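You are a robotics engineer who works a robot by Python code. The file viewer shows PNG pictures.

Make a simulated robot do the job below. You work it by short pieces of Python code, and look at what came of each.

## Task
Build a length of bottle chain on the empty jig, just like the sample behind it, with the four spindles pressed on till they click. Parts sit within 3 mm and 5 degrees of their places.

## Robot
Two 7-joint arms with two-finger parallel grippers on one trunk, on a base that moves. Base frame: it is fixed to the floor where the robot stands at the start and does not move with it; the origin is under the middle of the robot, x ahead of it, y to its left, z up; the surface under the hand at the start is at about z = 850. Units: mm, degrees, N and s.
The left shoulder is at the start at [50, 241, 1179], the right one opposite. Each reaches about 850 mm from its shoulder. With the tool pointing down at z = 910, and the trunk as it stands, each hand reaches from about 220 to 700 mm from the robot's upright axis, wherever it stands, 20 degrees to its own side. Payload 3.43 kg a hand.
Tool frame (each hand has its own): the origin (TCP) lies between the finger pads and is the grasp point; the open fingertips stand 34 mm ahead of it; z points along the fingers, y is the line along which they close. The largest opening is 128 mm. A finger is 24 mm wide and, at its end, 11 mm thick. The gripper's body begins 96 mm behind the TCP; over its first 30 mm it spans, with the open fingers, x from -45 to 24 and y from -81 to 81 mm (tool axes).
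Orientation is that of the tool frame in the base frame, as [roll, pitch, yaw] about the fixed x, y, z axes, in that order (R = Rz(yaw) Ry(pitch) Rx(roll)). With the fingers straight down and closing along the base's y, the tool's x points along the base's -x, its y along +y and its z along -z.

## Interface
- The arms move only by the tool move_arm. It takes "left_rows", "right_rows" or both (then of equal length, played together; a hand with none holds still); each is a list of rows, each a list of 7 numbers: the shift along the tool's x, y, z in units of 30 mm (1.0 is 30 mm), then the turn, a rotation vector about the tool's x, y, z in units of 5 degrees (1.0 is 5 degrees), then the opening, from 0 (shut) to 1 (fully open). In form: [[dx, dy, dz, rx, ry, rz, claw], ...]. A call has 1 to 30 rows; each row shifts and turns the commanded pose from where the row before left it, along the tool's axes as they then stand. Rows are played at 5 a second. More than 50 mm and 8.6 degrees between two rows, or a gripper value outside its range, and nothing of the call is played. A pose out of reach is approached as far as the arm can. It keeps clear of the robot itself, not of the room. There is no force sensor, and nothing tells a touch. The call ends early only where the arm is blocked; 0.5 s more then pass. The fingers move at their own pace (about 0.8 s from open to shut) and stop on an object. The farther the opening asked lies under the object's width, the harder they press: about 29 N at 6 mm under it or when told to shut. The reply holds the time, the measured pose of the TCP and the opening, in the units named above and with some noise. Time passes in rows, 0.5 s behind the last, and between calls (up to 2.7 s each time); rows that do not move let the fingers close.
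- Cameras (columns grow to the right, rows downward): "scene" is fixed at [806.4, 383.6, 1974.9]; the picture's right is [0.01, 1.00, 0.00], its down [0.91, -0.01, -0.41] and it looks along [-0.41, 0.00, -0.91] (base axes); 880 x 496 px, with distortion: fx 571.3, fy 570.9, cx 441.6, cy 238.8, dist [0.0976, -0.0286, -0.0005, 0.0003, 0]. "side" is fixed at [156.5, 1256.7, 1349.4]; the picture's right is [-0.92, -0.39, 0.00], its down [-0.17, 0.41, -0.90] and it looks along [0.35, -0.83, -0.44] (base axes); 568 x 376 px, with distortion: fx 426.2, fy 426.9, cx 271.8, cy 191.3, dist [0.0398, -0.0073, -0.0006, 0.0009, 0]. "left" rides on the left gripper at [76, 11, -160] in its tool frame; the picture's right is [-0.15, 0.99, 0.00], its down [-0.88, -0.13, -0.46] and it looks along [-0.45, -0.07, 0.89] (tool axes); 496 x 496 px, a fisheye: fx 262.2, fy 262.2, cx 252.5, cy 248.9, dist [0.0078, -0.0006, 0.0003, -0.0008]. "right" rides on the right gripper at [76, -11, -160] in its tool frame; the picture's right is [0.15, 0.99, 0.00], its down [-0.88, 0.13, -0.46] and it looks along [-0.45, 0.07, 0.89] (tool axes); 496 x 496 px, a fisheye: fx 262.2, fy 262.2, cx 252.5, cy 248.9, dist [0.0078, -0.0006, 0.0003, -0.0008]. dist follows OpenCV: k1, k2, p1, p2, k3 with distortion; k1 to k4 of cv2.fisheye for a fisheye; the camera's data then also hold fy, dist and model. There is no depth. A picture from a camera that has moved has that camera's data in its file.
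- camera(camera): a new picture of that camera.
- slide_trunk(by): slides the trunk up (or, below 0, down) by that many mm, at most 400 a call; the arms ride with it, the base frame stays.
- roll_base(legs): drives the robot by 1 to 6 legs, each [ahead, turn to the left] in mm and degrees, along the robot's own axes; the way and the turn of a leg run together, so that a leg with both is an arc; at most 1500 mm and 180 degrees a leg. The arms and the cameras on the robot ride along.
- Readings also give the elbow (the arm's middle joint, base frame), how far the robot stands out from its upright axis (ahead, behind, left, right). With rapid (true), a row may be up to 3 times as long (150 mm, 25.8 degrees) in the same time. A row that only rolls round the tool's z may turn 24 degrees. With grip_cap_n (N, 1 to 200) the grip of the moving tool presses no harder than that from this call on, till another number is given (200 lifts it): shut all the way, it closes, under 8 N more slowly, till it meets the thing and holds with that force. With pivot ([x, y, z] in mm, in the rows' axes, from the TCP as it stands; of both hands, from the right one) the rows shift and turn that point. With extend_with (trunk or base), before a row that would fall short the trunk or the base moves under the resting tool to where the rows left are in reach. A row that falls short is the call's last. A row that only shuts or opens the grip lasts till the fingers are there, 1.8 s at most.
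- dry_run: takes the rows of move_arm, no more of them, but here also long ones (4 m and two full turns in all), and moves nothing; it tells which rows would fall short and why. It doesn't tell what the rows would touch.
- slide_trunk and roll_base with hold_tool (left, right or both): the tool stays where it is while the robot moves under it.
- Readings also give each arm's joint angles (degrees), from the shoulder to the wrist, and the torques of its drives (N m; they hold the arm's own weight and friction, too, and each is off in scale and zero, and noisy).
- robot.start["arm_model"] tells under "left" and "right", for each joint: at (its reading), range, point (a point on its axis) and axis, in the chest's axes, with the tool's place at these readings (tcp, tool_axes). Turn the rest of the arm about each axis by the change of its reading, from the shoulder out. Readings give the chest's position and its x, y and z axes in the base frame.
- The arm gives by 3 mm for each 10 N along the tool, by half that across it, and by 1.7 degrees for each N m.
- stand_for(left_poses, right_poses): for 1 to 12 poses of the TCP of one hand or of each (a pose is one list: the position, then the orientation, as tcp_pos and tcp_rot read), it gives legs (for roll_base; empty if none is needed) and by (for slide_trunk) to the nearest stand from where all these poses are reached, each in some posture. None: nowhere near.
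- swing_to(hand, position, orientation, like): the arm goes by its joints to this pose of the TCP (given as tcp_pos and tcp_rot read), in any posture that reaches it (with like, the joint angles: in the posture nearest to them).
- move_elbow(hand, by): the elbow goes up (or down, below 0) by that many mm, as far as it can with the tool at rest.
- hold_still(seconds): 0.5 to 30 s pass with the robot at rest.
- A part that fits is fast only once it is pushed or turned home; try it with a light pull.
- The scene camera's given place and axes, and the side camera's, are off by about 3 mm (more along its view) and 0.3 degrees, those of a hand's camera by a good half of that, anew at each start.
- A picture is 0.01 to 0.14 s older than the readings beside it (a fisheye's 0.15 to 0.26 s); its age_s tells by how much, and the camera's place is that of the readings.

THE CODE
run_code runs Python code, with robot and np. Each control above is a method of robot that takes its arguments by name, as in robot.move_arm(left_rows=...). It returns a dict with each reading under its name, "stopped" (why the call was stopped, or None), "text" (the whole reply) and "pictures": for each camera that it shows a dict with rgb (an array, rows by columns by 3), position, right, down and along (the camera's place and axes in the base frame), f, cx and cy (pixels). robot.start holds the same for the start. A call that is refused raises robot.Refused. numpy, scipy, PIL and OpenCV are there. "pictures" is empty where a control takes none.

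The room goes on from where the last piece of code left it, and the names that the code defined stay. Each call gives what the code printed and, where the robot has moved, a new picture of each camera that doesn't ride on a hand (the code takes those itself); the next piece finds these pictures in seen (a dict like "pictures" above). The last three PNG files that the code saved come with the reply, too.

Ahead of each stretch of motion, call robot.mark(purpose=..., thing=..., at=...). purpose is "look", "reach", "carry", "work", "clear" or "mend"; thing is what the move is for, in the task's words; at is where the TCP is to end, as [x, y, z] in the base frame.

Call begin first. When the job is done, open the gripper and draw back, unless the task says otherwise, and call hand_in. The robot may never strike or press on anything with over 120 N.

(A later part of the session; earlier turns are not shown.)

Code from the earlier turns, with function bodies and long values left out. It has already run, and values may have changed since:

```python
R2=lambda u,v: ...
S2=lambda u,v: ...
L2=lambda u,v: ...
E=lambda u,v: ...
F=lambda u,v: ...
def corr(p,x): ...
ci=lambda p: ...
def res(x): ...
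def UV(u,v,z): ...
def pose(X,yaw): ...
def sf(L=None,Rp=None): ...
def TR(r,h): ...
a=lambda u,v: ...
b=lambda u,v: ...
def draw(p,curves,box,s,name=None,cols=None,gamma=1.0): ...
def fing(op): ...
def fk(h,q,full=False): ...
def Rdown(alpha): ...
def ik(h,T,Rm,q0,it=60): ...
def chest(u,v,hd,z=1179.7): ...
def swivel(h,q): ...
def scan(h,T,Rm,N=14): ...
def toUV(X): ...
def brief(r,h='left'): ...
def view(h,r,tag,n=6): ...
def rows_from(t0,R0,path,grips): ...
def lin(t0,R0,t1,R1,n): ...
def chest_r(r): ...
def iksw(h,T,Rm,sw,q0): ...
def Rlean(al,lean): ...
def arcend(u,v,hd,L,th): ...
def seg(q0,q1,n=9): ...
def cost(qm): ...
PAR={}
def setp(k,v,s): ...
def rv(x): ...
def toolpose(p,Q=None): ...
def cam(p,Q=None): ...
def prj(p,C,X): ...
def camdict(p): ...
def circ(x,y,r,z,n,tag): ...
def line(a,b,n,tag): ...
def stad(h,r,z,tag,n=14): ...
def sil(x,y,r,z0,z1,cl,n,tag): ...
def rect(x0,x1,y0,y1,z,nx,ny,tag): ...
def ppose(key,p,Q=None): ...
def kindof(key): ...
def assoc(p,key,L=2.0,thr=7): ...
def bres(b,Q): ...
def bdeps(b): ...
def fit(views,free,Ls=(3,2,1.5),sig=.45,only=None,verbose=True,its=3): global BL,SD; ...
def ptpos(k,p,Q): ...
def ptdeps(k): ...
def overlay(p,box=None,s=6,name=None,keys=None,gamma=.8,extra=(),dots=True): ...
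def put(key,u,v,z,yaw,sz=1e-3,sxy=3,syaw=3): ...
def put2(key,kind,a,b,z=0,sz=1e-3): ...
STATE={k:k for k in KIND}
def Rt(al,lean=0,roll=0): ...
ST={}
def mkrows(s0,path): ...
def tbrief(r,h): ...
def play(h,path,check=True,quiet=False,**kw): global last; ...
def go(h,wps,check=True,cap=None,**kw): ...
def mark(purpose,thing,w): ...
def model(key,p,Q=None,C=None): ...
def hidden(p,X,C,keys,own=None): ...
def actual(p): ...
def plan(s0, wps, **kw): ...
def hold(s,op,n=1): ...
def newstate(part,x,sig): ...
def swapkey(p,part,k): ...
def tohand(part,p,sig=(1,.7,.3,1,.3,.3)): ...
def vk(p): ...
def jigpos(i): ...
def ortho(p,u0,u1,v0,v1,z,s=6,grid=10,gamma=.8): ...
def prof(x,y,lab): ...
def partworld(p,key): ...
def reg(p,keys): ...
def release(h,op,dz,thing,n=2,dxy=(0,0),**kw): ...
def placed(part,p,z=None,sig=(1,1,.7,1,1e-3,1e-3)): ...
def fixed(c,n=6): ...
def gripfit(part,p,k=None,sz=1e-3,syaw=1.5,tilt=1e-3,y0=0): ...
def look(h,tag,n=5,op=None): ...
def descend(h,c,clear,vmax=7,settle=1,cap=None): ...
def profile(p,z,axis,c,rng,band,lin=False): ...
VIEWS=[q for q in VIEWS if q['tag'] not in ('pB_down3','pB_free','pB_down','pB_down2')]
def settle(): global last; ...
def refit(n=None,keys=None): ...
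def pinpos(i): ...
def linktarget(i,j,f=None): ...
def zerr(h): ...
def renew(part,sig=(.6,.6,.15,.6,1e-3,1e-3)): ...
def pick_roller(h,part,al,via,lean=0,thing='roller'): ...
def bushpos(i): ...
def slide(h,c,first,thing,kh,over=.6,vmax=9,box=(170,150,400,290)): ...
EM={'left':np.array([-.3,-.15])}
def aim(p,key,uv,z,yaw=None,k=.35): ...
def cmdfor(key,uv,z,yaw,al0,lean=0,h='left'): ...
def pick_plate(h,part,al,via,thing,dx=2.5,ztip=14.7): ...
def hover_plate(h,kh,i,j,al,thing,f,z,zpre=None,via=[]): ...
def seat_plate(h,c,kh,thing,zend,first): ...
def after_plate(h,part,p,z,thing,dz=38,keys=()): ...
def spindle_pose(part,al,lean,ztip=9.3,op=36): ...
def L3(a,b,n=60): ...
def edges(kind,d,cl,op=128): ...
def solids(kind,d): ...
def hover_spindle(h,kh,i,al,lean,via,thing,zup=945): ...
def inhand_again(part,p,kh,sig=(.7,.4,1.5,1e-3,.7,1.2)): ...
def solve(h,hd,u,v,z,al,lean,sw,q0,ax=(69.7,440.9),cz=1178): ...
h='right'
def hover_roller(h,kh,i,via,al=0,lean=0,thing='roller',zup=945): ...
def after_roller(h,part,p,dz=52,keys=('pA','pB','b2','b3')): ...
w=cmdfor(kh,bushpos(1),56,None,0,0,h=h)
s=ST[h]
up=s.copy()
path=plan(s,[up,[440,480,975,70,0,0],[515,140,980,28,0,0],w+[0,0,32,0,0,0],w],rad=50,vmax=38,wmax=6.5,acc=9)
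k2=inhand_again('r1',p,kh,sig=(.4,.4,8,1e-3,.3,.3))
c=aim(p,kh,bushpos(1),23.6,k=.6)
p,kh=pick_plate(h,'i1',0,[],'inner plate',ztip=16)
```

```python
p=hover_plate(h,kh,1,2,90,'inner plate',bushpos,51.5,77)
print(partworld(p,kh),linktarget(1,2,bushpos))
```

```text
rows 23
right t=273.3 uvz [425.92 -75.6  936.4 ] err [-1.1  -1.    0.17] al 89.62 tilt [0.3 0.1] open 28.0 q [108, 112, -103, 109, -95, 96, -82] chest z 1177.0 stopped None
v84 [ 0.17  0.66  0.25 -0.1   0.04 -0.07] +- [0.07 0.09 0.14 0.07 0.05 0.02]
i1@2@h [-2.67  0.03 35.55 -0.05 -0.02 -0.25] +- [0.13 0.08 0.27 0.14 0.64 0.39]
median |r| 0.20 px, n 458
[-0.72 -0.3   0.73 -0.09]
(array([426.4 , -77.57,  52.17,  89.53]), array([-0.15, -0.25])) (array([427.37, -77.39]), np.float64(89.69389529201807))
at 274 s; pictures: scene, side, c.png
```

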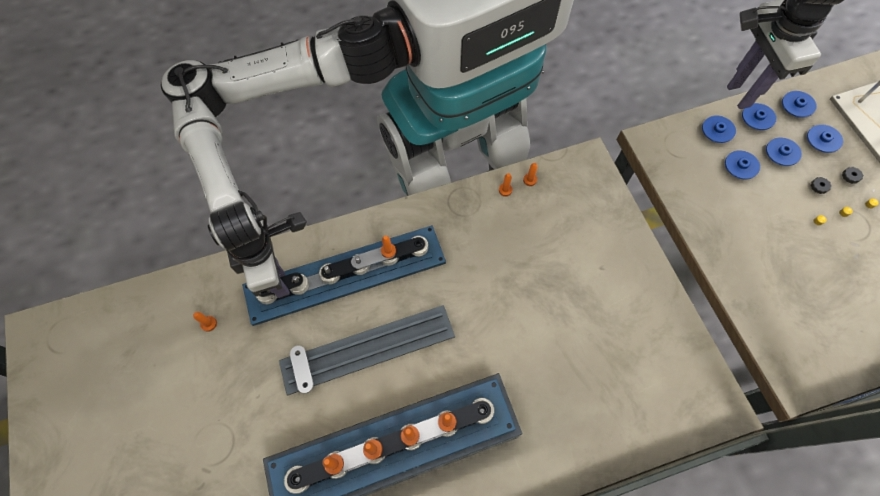

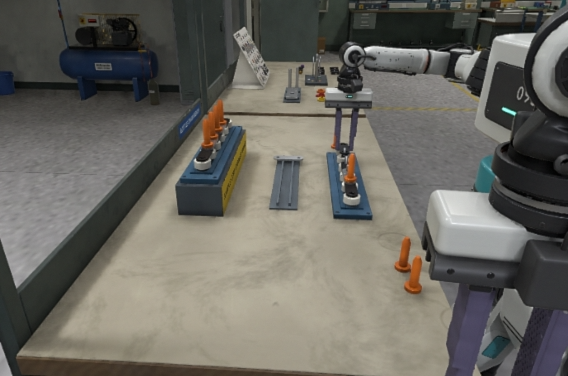

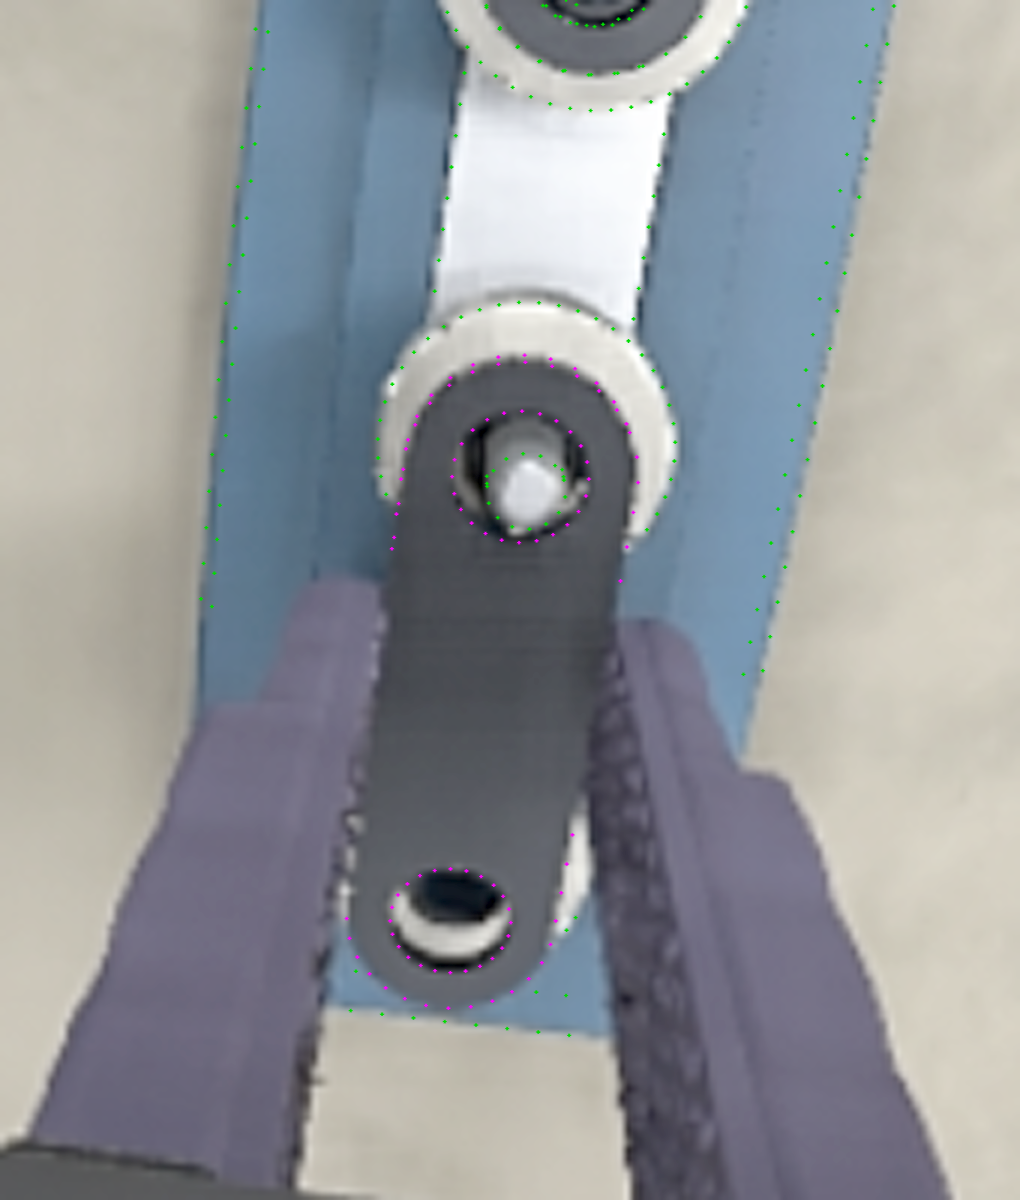

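```python
m,yw=linktarget(1,2,bushpos); EM['right']=np.array([0,-.25])
c=aim(p,kh,m,40.9,yw,k=.8)
p,kh2=seat_plate(h,c,kh,'inner plate',40.9,8.5)
```

```text
part [426.4  -77.57  52.17  89.53] tilt [-0.15 -0.25] target [427.37 -77.39] 89.69389529201807 shift [  0.97   0.18 -11.27   0.16]
blended shift [0.83 0.17]
right t=275.1 uvz [426.72 -74.81 928.9 ] err [-1.14 -0.38  1.17] al 89.62 tilt [0.3 0.1] open 28.0 q [108, 112, -104, 108, -95, 94, -82] chest z 1177.0 stopped None
right t=275.6 uvz [427.04 -73.86 925.3 ] err [-0.82  0.57  1.04] al 89.62 tilt [ 0.3 -0. ] open 28.0 q [108, 112, -104, 108, -95, 94, -82] chest z 1177.1 stopped None
v85 [ 0.23 -0.56  1.09 -0.09  0.13 -0.03] +- [0.05 0.07 0.11 0.06 0.04 0.02]
i1@3@h [-2.73  0.04 36.12 -0.02  0.22  0.05] +- [0.21 0.1  0.63 0.14 1.08 0.65]
median |r| 0.20 px, n 517
first zerr 1.172155163090224 (array([427.36, -77.2 ,  41.04,  89.58]), array([0.12, 0.12])) want z 40.9 [-0.59  0.01  2.13 -0.23]
at 276 s; pictures: scene, side, c.png
```

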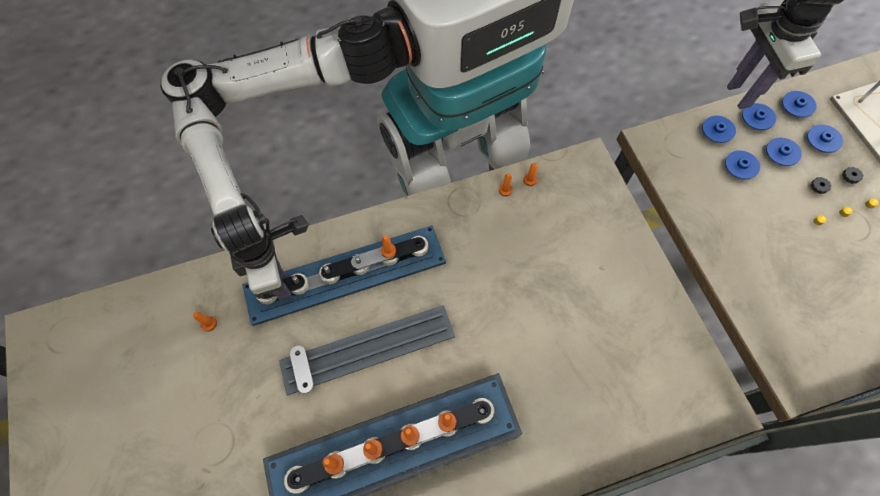

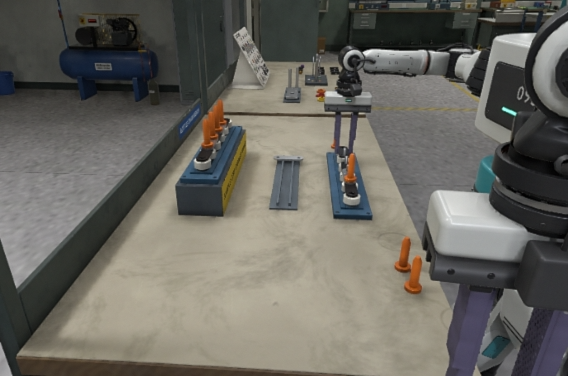

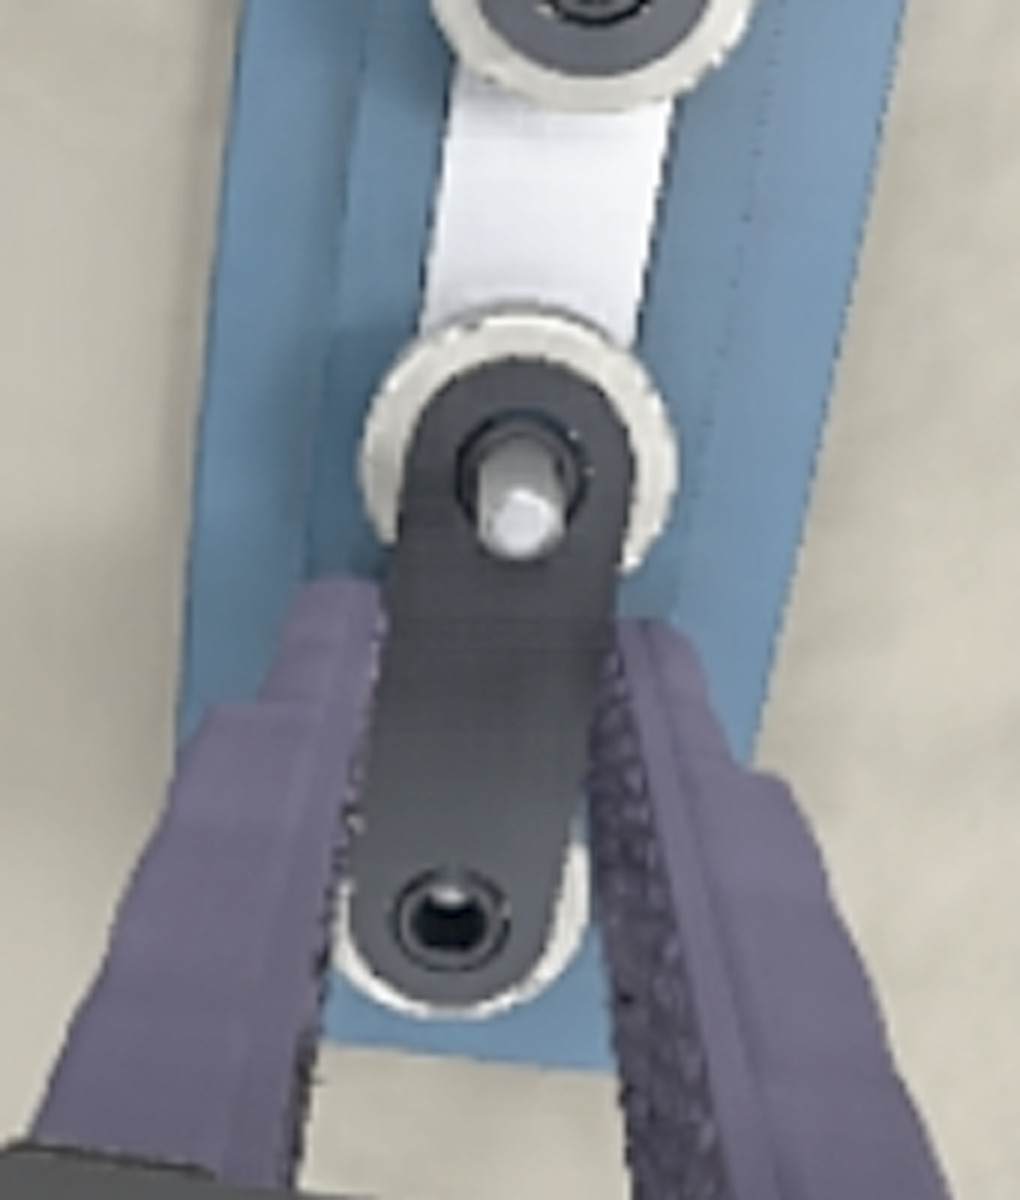

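```python
q=after_plate(h,'i1',p,40.9,'inner plate',dz=38,keys=('pA','b1'))
p,kh=pick_plate(h,'o1',0,[],'outer plate',ztip=15.6)
print(partworld(p,kh))
```

```text
right t=277.9 uvz [428.99 -74.95 962.  ] err [ 1.14 -0.51 -0.26] al 89.62 tilt [ 0.3 -0. ] open 42.1 q [109, 111, -99, 109, -94, 101, -81] chest z 1176.9 stopped None
v86 [-1.79  0.52 -0.9  -0.11  0.05 -0.  ] +- [0.08 0.12 0.13 0.07 0.04 0.02]
i1@4 [427.49 -77.34  40.95  89.63  -0.22  -0.06] +- [0.09 0.16 0.4  0.15 0.46 0.66]
pA@13 [426.85 -12.89  14.1   90.28   0.     0.  ] +- [0.09 0.17 0.1  0.18 0.   0.  ]
b1@6 [426.85 -77.17  19.03 -90.18   0.     0.  ] +- [0.14 0.17 0.1  0.22 0.   0.  ]
median |r| 0.20 px, n 657
rows 20
right t=283.2 uvz [594.3  -80.27 899.4 ] err [-0.3   0.35  0.56] al 0.32 tilt [-0.1  0.2] open 28.2 q [99, 78, -110, 70, -84, 80, 1] chest z 1179.6 stopped None
Traceback (most recent call last):
  File "code100", line 2, in <module>
    p,kh=pick_plate(h,'o1',0,[],'outer plate',ztip=15.6)
         ~~~~~~~~~~^^^^^^^^^^^^^^^^^^^^^^^^^^^^^^^^^^^^^
  File "code54", line 10, in pick_plate
    p=look(h,part+'_grip'); k=gripfit(part,p,syaw=1.5,sz=.3,tilt=.5)
                              ~~~~~~~^^^^^^^^^^^^^^^^^^^^^^^^^^^^^^^
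  File "code33", line 4, in gripfit
    k0=STATE[part]; p['skip']=[k0]; fit([p],[vk(p)],Ls=(3,2,1.5),verbose=False); p['skip']=[]
                                    ~~~^^^^^^^^^^^^^^^^^^^^^^^^^^^^^^^^^^^^^^^^
ValueError: need at least one array to concatenate
at 283 s; pictures: scene, side, a.png
```

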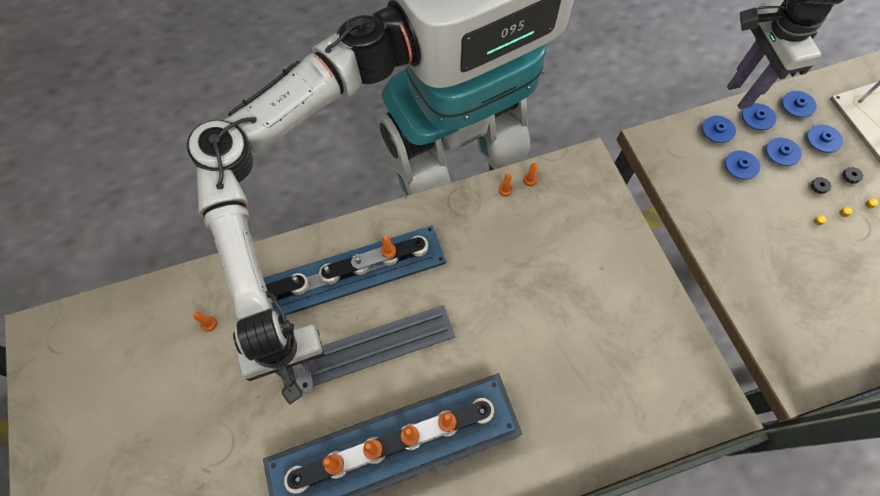

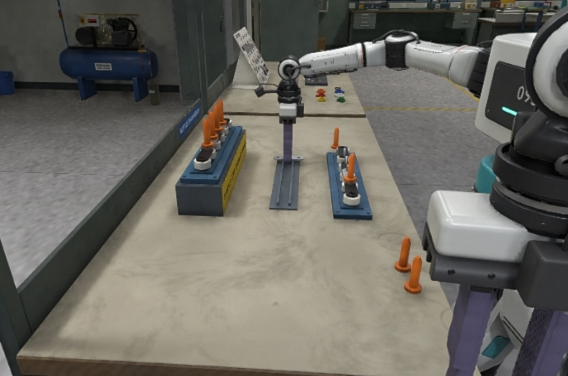

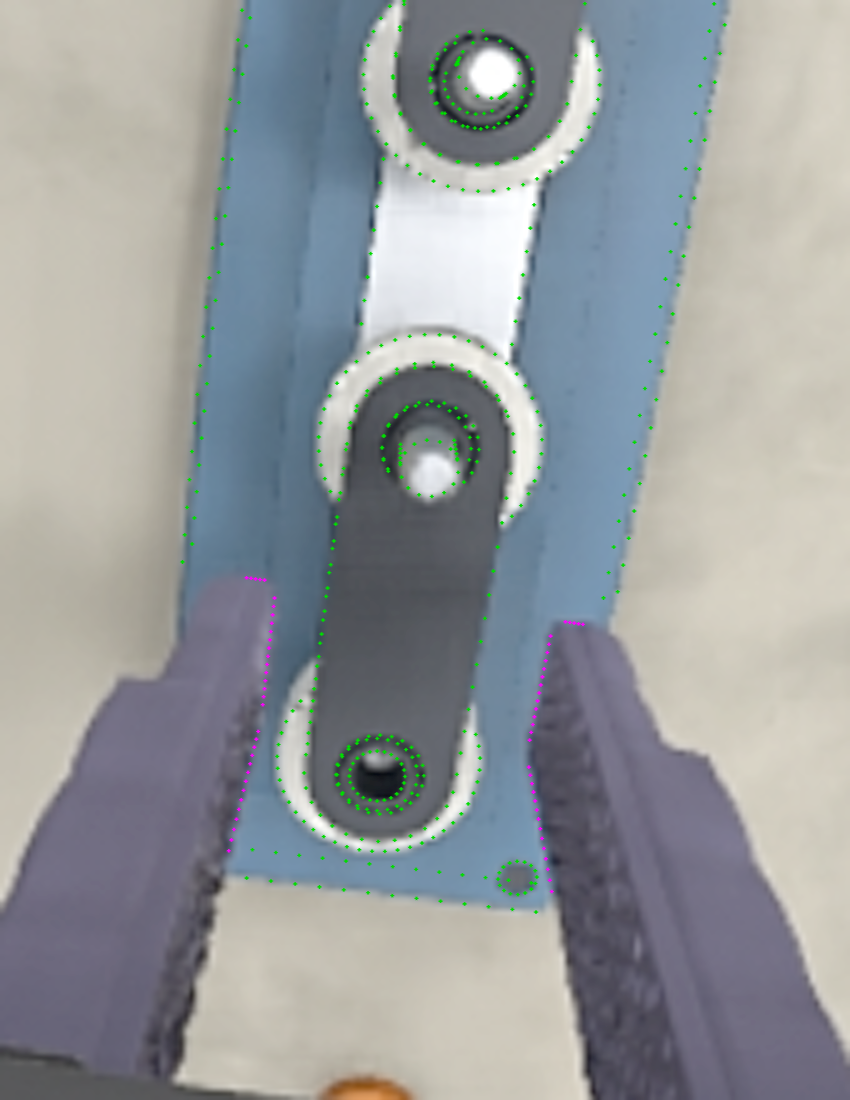

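```python
_gripfit0=gripfit
def gripfit(part,p,k=None,sz=1e-3,syaw=1.5,tilt=1e-3,y0=0):
    try: return _gripfit0(part,p,k,sz,syaw,tilt,y0)
    except ValueError:
        p['skip']=[]; k=newstate(part,PAR[STATE[part]],[1.5,1.5,sz,syaw,tilt,tilt]); swapkey(p,part,k); return _gripfit0(part,p,k,sz,syaw,tilt,y0)
p=VIEWS[-1]; p['skip']=[]
k=gripfit('o1',p,syaw=1.5,sz=.3,tilt=.5); overlay(p,(180,150,330,310),6,'b.png',gamma=.9); kh=tohand('o1',p,sig=(1,.5,.3,.7,.7,.7))
ok=abs(PAR[kh][1])<1 and abs(PAR[kh][0]+2.5)<2
if ok:
    setp(STATE['pA'],(PAR['pA@12']+PAR['pA@13'])/2,(.5,.5,.1,.4,1e-3,1e-3))
    p=hover_plate(h,kh,2,3,90,'outer plate',pinpos,73)
    print(partworld(p,kh),linktarget(2,3,pinpos))
```

```text
v87 [ 0.02 -0.06  0.33 -0.   -0.   -0.  ] +- [0.56 0.56 0.45 0.1  0.1  0.1 ]
o1@1 [591.98 -80.25  15.8    0.11   0.03   0.09] +- [0.58 0.56 0.28 0.16 0.49 0.36]
median |r| 0.20 px, n 83
actual-cmd [-0.28  0.29  0.89  0.27]
in hand o1@2@h [-2.26  0.01 34.7  -0.23 -0.13 -0.03]
rows 18
right t=287.1 uvz [426.49 -10.24 956.2 ] err [-0.43  0.51 -0.73] al 90.62 tilt [-0.1 -0.2] open 28.2 q [112, 109, -104, 119, -93, 100, -69] chest z 1180.5 stopped None
v88 [-0.48  0.32  0.49  0.06  0.    0.04] +- [0.1  0.12 0.26 0.09 0.05 0.03]
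o1@2@h [-2.25  0.02 34.69 -0.23  0.08  0.26] +- [0.12 0.08 0.27 0.12 0.65 0.31]
median |r| 0.20 px, n 375
[-0.75  0.67 -0.04  0.14]
(array([426.17, -12.41,  72.97,  90.33]), array([0.12, 0.4 ])) (array([426.94, -13.25]), np.float64(90.18896434983911))
at 288 s; pictures: scene, side, b.png, c.png
```

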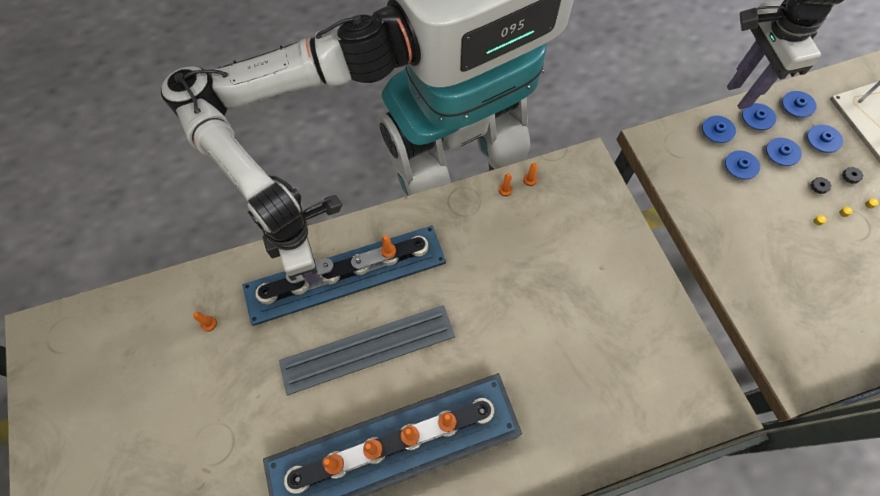

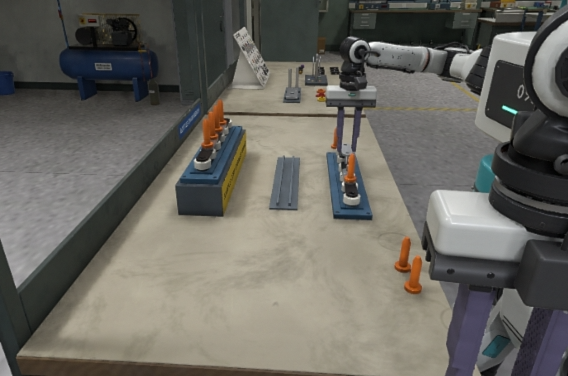

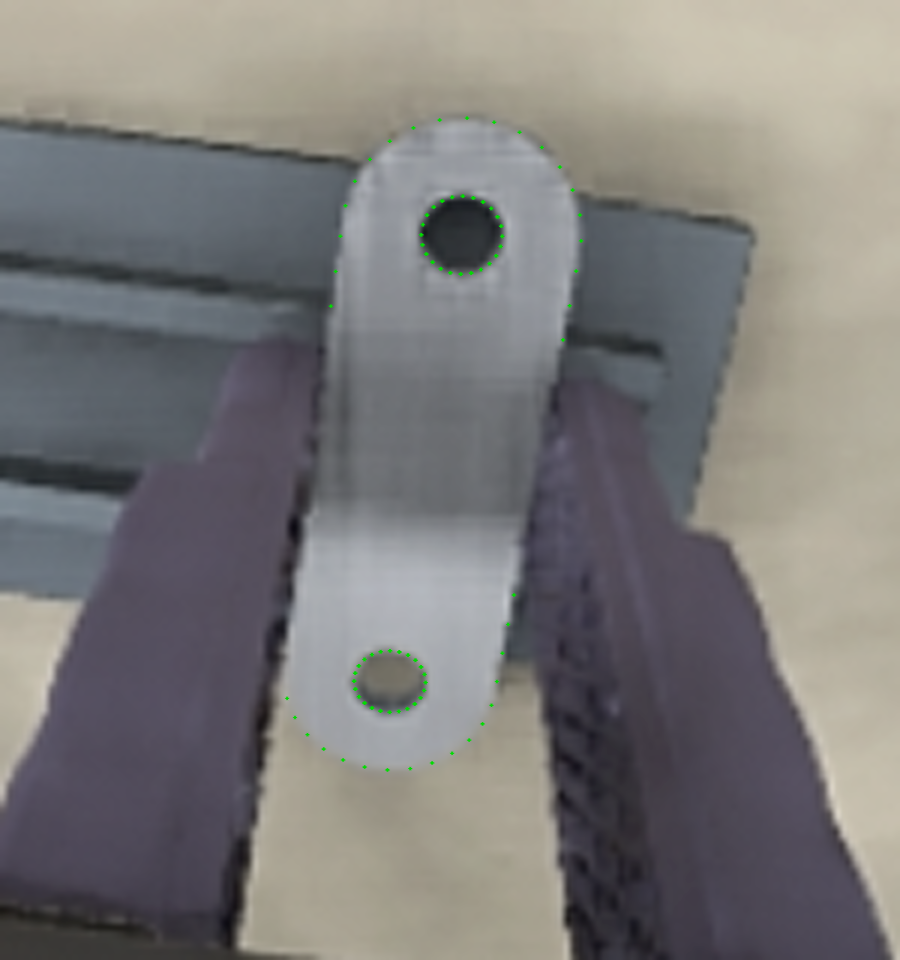

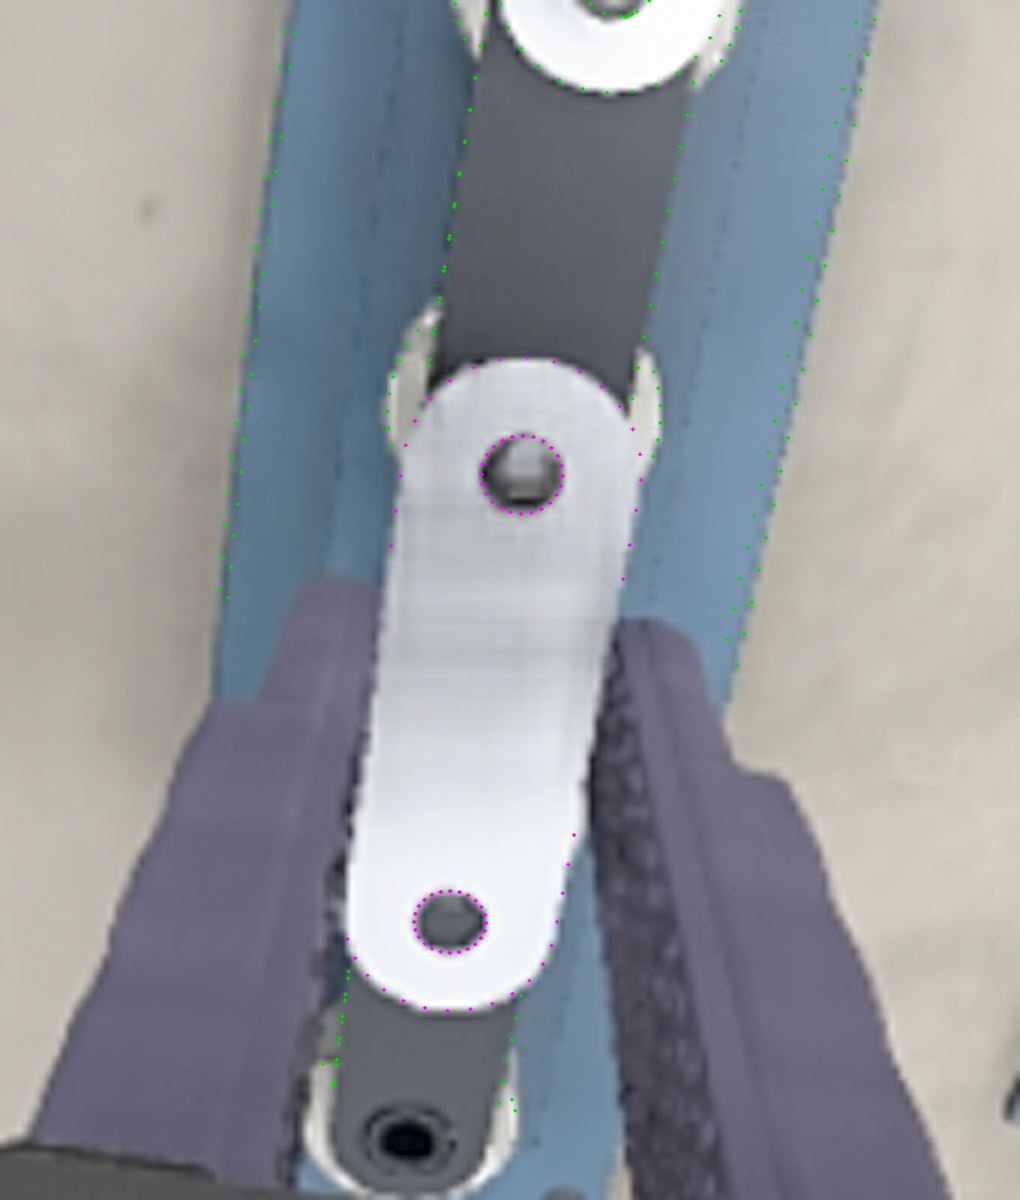

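```python
C=cam(p); 
for i in (2,3):
    print(i,prj(p,C,np.array([[*pinpos(i),PAR['tz'][0]+68.3]])),(prj(p,C,np.array([[*pinpos(i),PAR['tz'][0]+68.3]]))-[170,110]+.5)*6)
m,yw=linktarget(2,3,pinpos); m=np.array([426.95,-13.45])
c=aim(p,kh,m,46.7,yw,k=.8)
p,kh2=seat_plate(h,c,kh,'outer plate',46.7,10)
```

```text
2 [[245.4  258.53]] [[455.42 894.2 ]]
3 [[257.18 186.99]] [[526.1  464.95]]
part [426.17 -12.41  72.97  90.33] tilt [0.12 0.4 ] target [426.95 -13.45] 90.18896434983911 shift [  0.78  -1.04 -26.27  -0.14]
blended shift [ 0.63 -0.86]
right t=289.1 uvz [427.53 -10.59 945.7 ] err [-0.01  1.02 -1.23] al 90.52 tilt [ 0.  -0.3] open 28.2 q [111, 109, -105, 119, -94, 97, -70] chest z 1180.5 stopped None
right t=290.3 uvz [426.74 -11.38 930.5 ] err [-0.81  0.23  0.54] al 90.52 tilt [ 0.  -0.2] open 28.2 q [109, 109, -107, 119, -95, 94, -70] chest z 1180.6 stopped None
v89 [ 0.16  0.76  0.37  0.06 -0.07  0.03] +- [0.07 0.09 0.18 0.08 0.06 0.02]
o1@3@h [-2.53  0.03 35.11 -0.32  0.21  0.42] +- [0.26 0.12 0.76 0.21 1.36 0.71]
median |r| 0.20 px, n 329
first zerr -1.2339420760320081 (array([426.97, -13.11,  46.41,  90.24]), array([0.17, 0.38])) want z 46.7 [-0.65  0.99  0.81  0.28]
at 291 s; pictures: scene, side, c.png
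```

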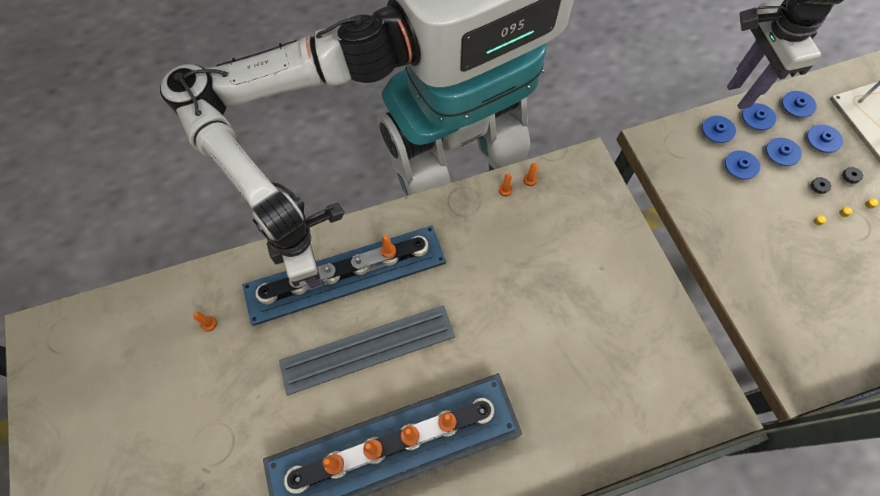

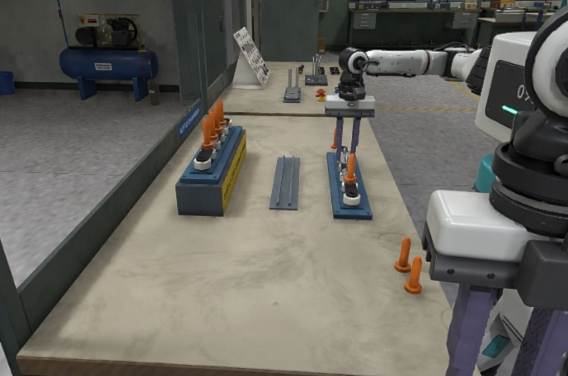

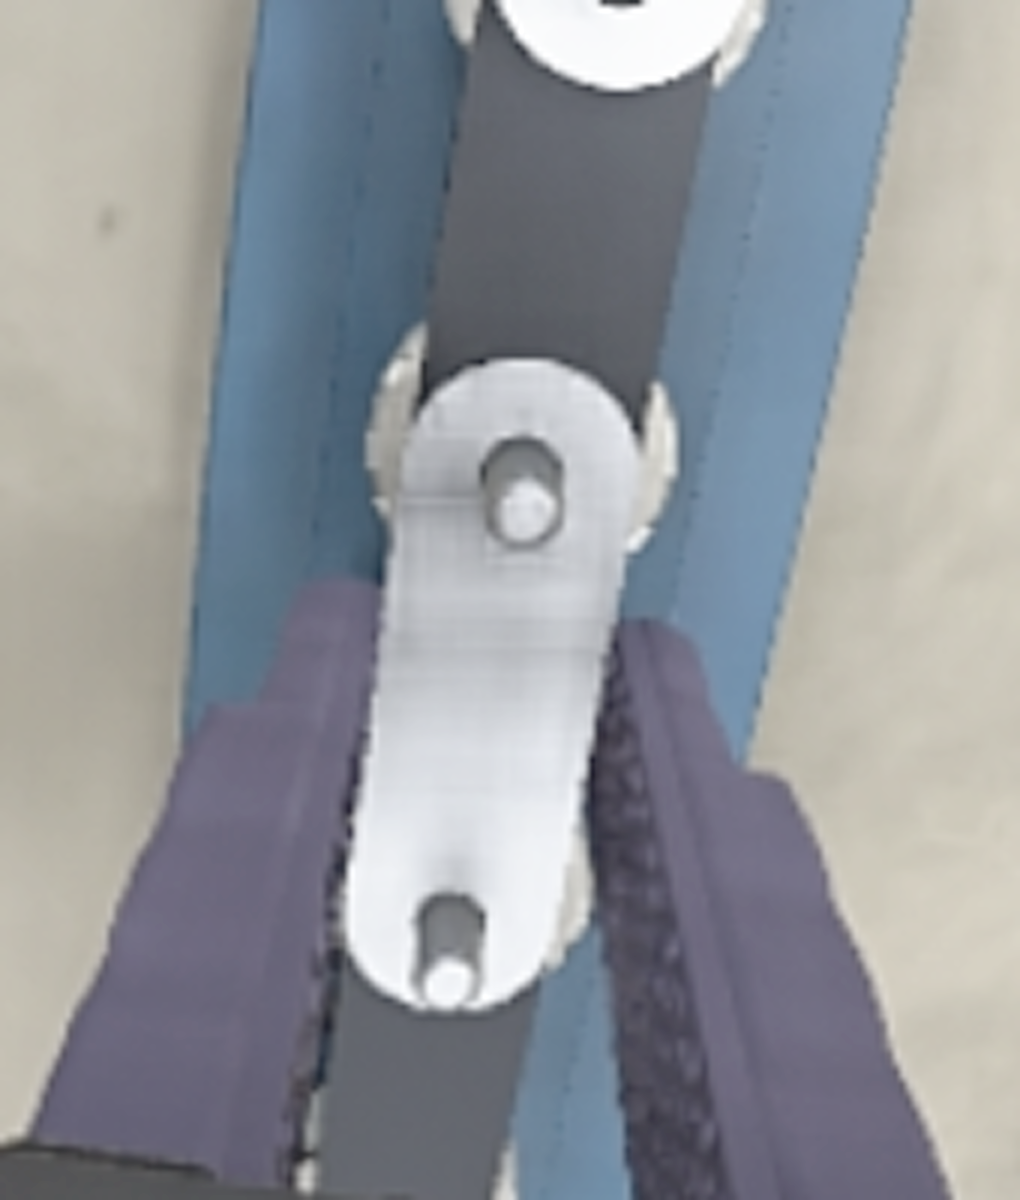

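```python
def pick_spindle(h,part,al,via,ztop=972):
    w=spindle_pose(part,al,0,ztip=10.3); mark('reach','spindle',w); top=w.copy(); top[2]=ztop
    path=plan(ST[h],via+[top,w],rad=22,vmax=40); print('rows',len(path))
    r=play(h,np.vstack([path,hold(w,36),hold(w,0)]))
    p=look(h,part+'_grip'); k=gripfit(part,p,syaw=1e-3,sz=.2,tilt=.5)
    overlay(p,(190,180,330,310),6,'b.png'); return p,tohand(part,p,sig=(1,.5,.4,1e-3,.3,.5))
q=after_plate(h,'o1',p,46.7,'outer plate',dz=36,keys=())
w=spindle_pose('sR',0,0,ztip=10.3); print(w)
pth=plan(ST[h],[[w[0],w[1],975,0,0,36],w],rad=22,vmax=40); print(np.round(pth))
```

```text
right t=292.8 uvz [427.5 -11.  967.2] err [-0.05  0.61  1.24] al 90.52 tilt [ 0.  -0.1] open 42.5 q [111, 108, -101, 119, -91, 101, -69] chest z 1176.7 stopped None
v90 [-0.75  0.42 -3.81 -0.09 -0.05  0.05] +- [0.08 0.13 0.16 0.07 0.05 0.02]
o1@4 [426.95 -13.27  46.84  90.34  -0.32  -0.02] +- [0.1  0.19 0.42 0.19 0.46 0.68]
median |r| 0.19 px, n 494
[ 438.92 -235.06  893.54    0.      0.     36.  ]
[[ 428.  -16.  966.   89.    0.   42.]
 [ 428.  -27.  967.   84.    0.   36.]
 [ 429.  -44.  967.   77.    0.   36.]
 [ 430.  -62.  968.   70.    0.   36.]
 [ 431.  -80.  969.   62.    0.   36.]
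 [ 432.  -98.  969.   55.    0.   36.]
 [ 433. -117.  970.   48.    0.   36.]
 [ 434. -135.  971.   41.    0.   36.]
 [ 435. -153.  972.   33.    0.   36.]
 [ 436. -171.  972.   26.    0.   36.]
 [ 437. -189.  973.   19.    0.   36.]
 [ 437. -207.  974.   11.    0.   36.]
 [ 438. -225.  972.    4.    0.   36.]
 [ 439. -235.  945.    0.    0.   36.]
 [ 439. -235.  917.    0.    0.   36.]
 [ 439. -235.  900.    0.    0.   36.]
 [ 439. -235.  894.    0.    0.   36.]]
at 293 s; pictures: scene, side, a.png
```

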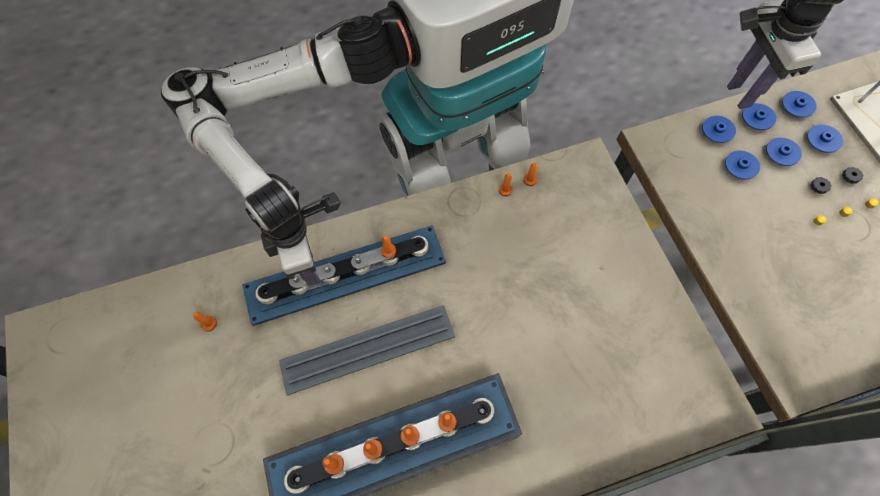

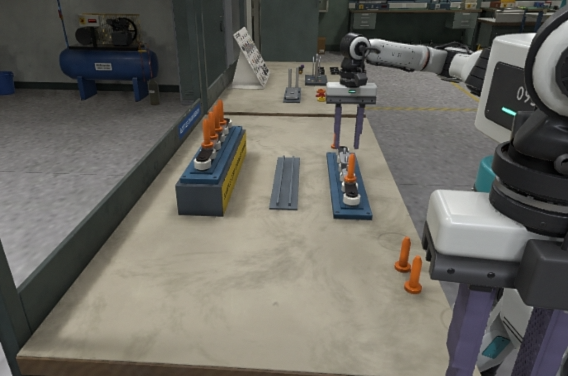

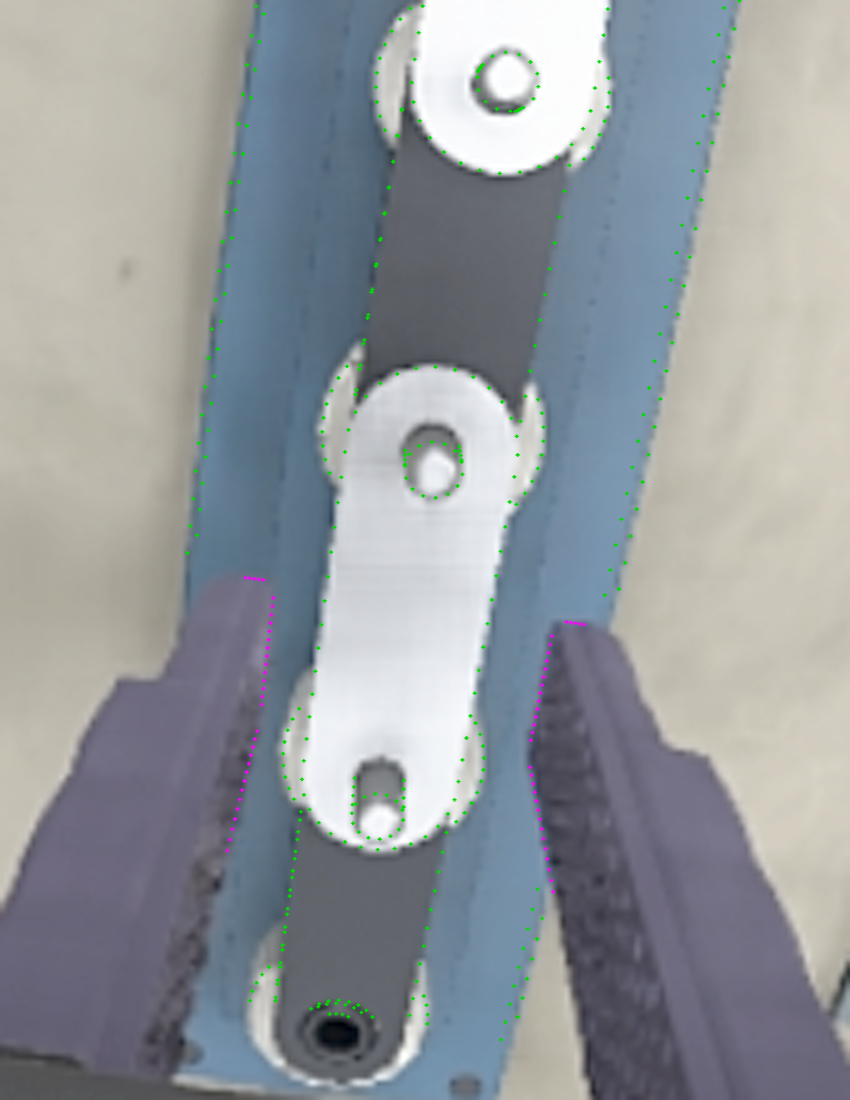

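```python
p,kh=pick_spindle(h,'sR',0,[],ztop=988)
print(partworld(p,kh))
```

```text
rows 17
right t=297.2 uvz [ 438.14 -235.54  894.2 ] err [-0.78 -0.48  0.66] al 0.12 tilt [0.1 0.2] open 15.1 q [112, 103, -114, 68, -93, 86, -23] chest z 1180.3 stopped None
median |r| 0.28 px, n 311
v91 [ 1.   -0.18  0.35 -0.    0.1  -0.03] +- [0.15 0.11 0.24 0.07 0.07 0.05]
sR@1 [ 439.02 -235.8     0.02    0.      0.21   -0.21] +- [0.19 0.32 0.2  0.   0.27 0.19]
median |r| 0.30 px, n 340
actual-cmd [ 0.22 -0.66  1.02  0.09]
in hand sR@2@h [-0.08  0.23 45.3  -0.09  0.02 -0.27]
(array([ 439.02, -235.8 ,    0.02,   -0.  ]), array([-0.21, -0.21]))
at 297 s; pictures: scene, side, b.png
```

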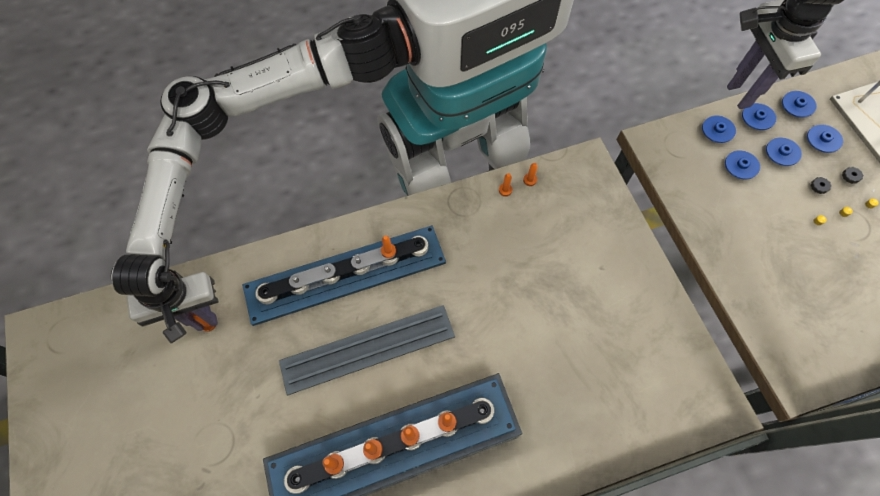

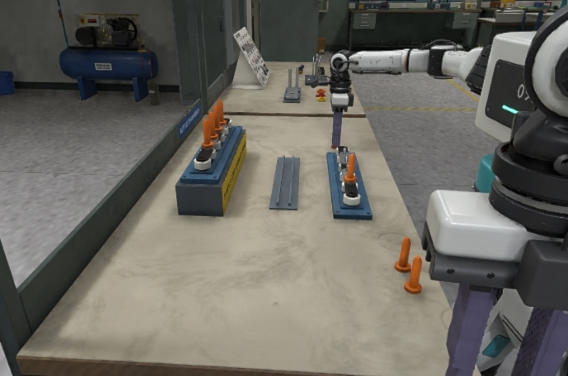

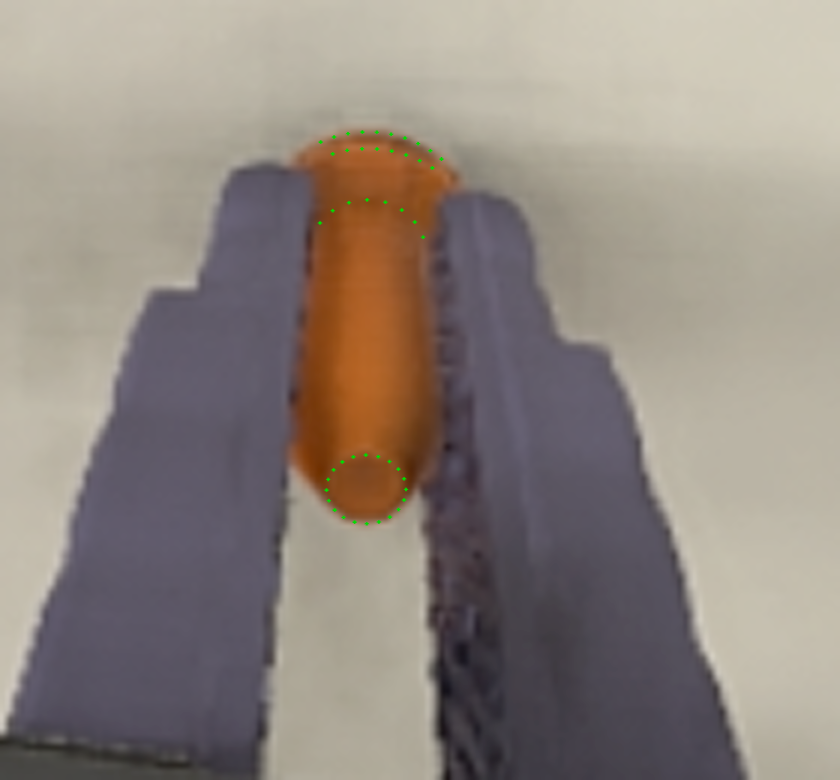

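```python
EM['right']=np.array([.2,0.])
setp(STATE['pA'],[426.97,-13.3,14.1,90.25,0,0],(.4,.4,.1,.4,1e-3,1e-3))
def hover_spindle(h,kh,i,al,via,zup=975,z=74.5):
    w=cmdfor(kh,pinpos(i),z,None,al,0,h=h); s=ST[h]; mark('carry','spindle',w); up=s.copy(); up[2]=zup
    path=plan(s,[up]+via+[w+[0,0,18,0,0,0],w],rad=40,vmax=36,wmax=6.5,acc=10); print('rows',len(path)); r=play(h,path); settle()
    p=look(h,kh+'_hover'); fit([p],[vk(p),kh],Ls=(3,2,1.5,1.5)); print(actual(p),partworld(p,kh),pinpos(i))
    overlay(p,(140,150,370,300),7,'c.png',gamma=.75); return p
p=hover_spindle(h,kh,2,0,[])
```

```text
rows 12
right t=299.9 uvz [427.32 -45.25 968.7 ] err [ 0.33 -0.43 -0.34] al 0.12 tilt [0.1 0.2] open 15.1 q [107, 110, -97, 113, -92, 100, 14] chest z 1177.2 stopped None
v92 [ 0.24 -0.62 -0.11  0.01  0.13 -0.04] +- [0.09 0.11 0.1  0.04 0.05 0.02]
sR@2@h [-0.    0.14 45.28 -0.09 -0.02 -0.3 ] +- [0.18 0.24 0.39 0.   0.21 0.19]
median |r| 0.20 px, n 746
[ 0.57 -1.05 -0.35  0.07] (array([427.48, -45.85,  74.17,  -0.02]), array([-0.2 , -0.19])) [427.11 -45.05]
at 300 s; pictures: scene, side, c.png
```

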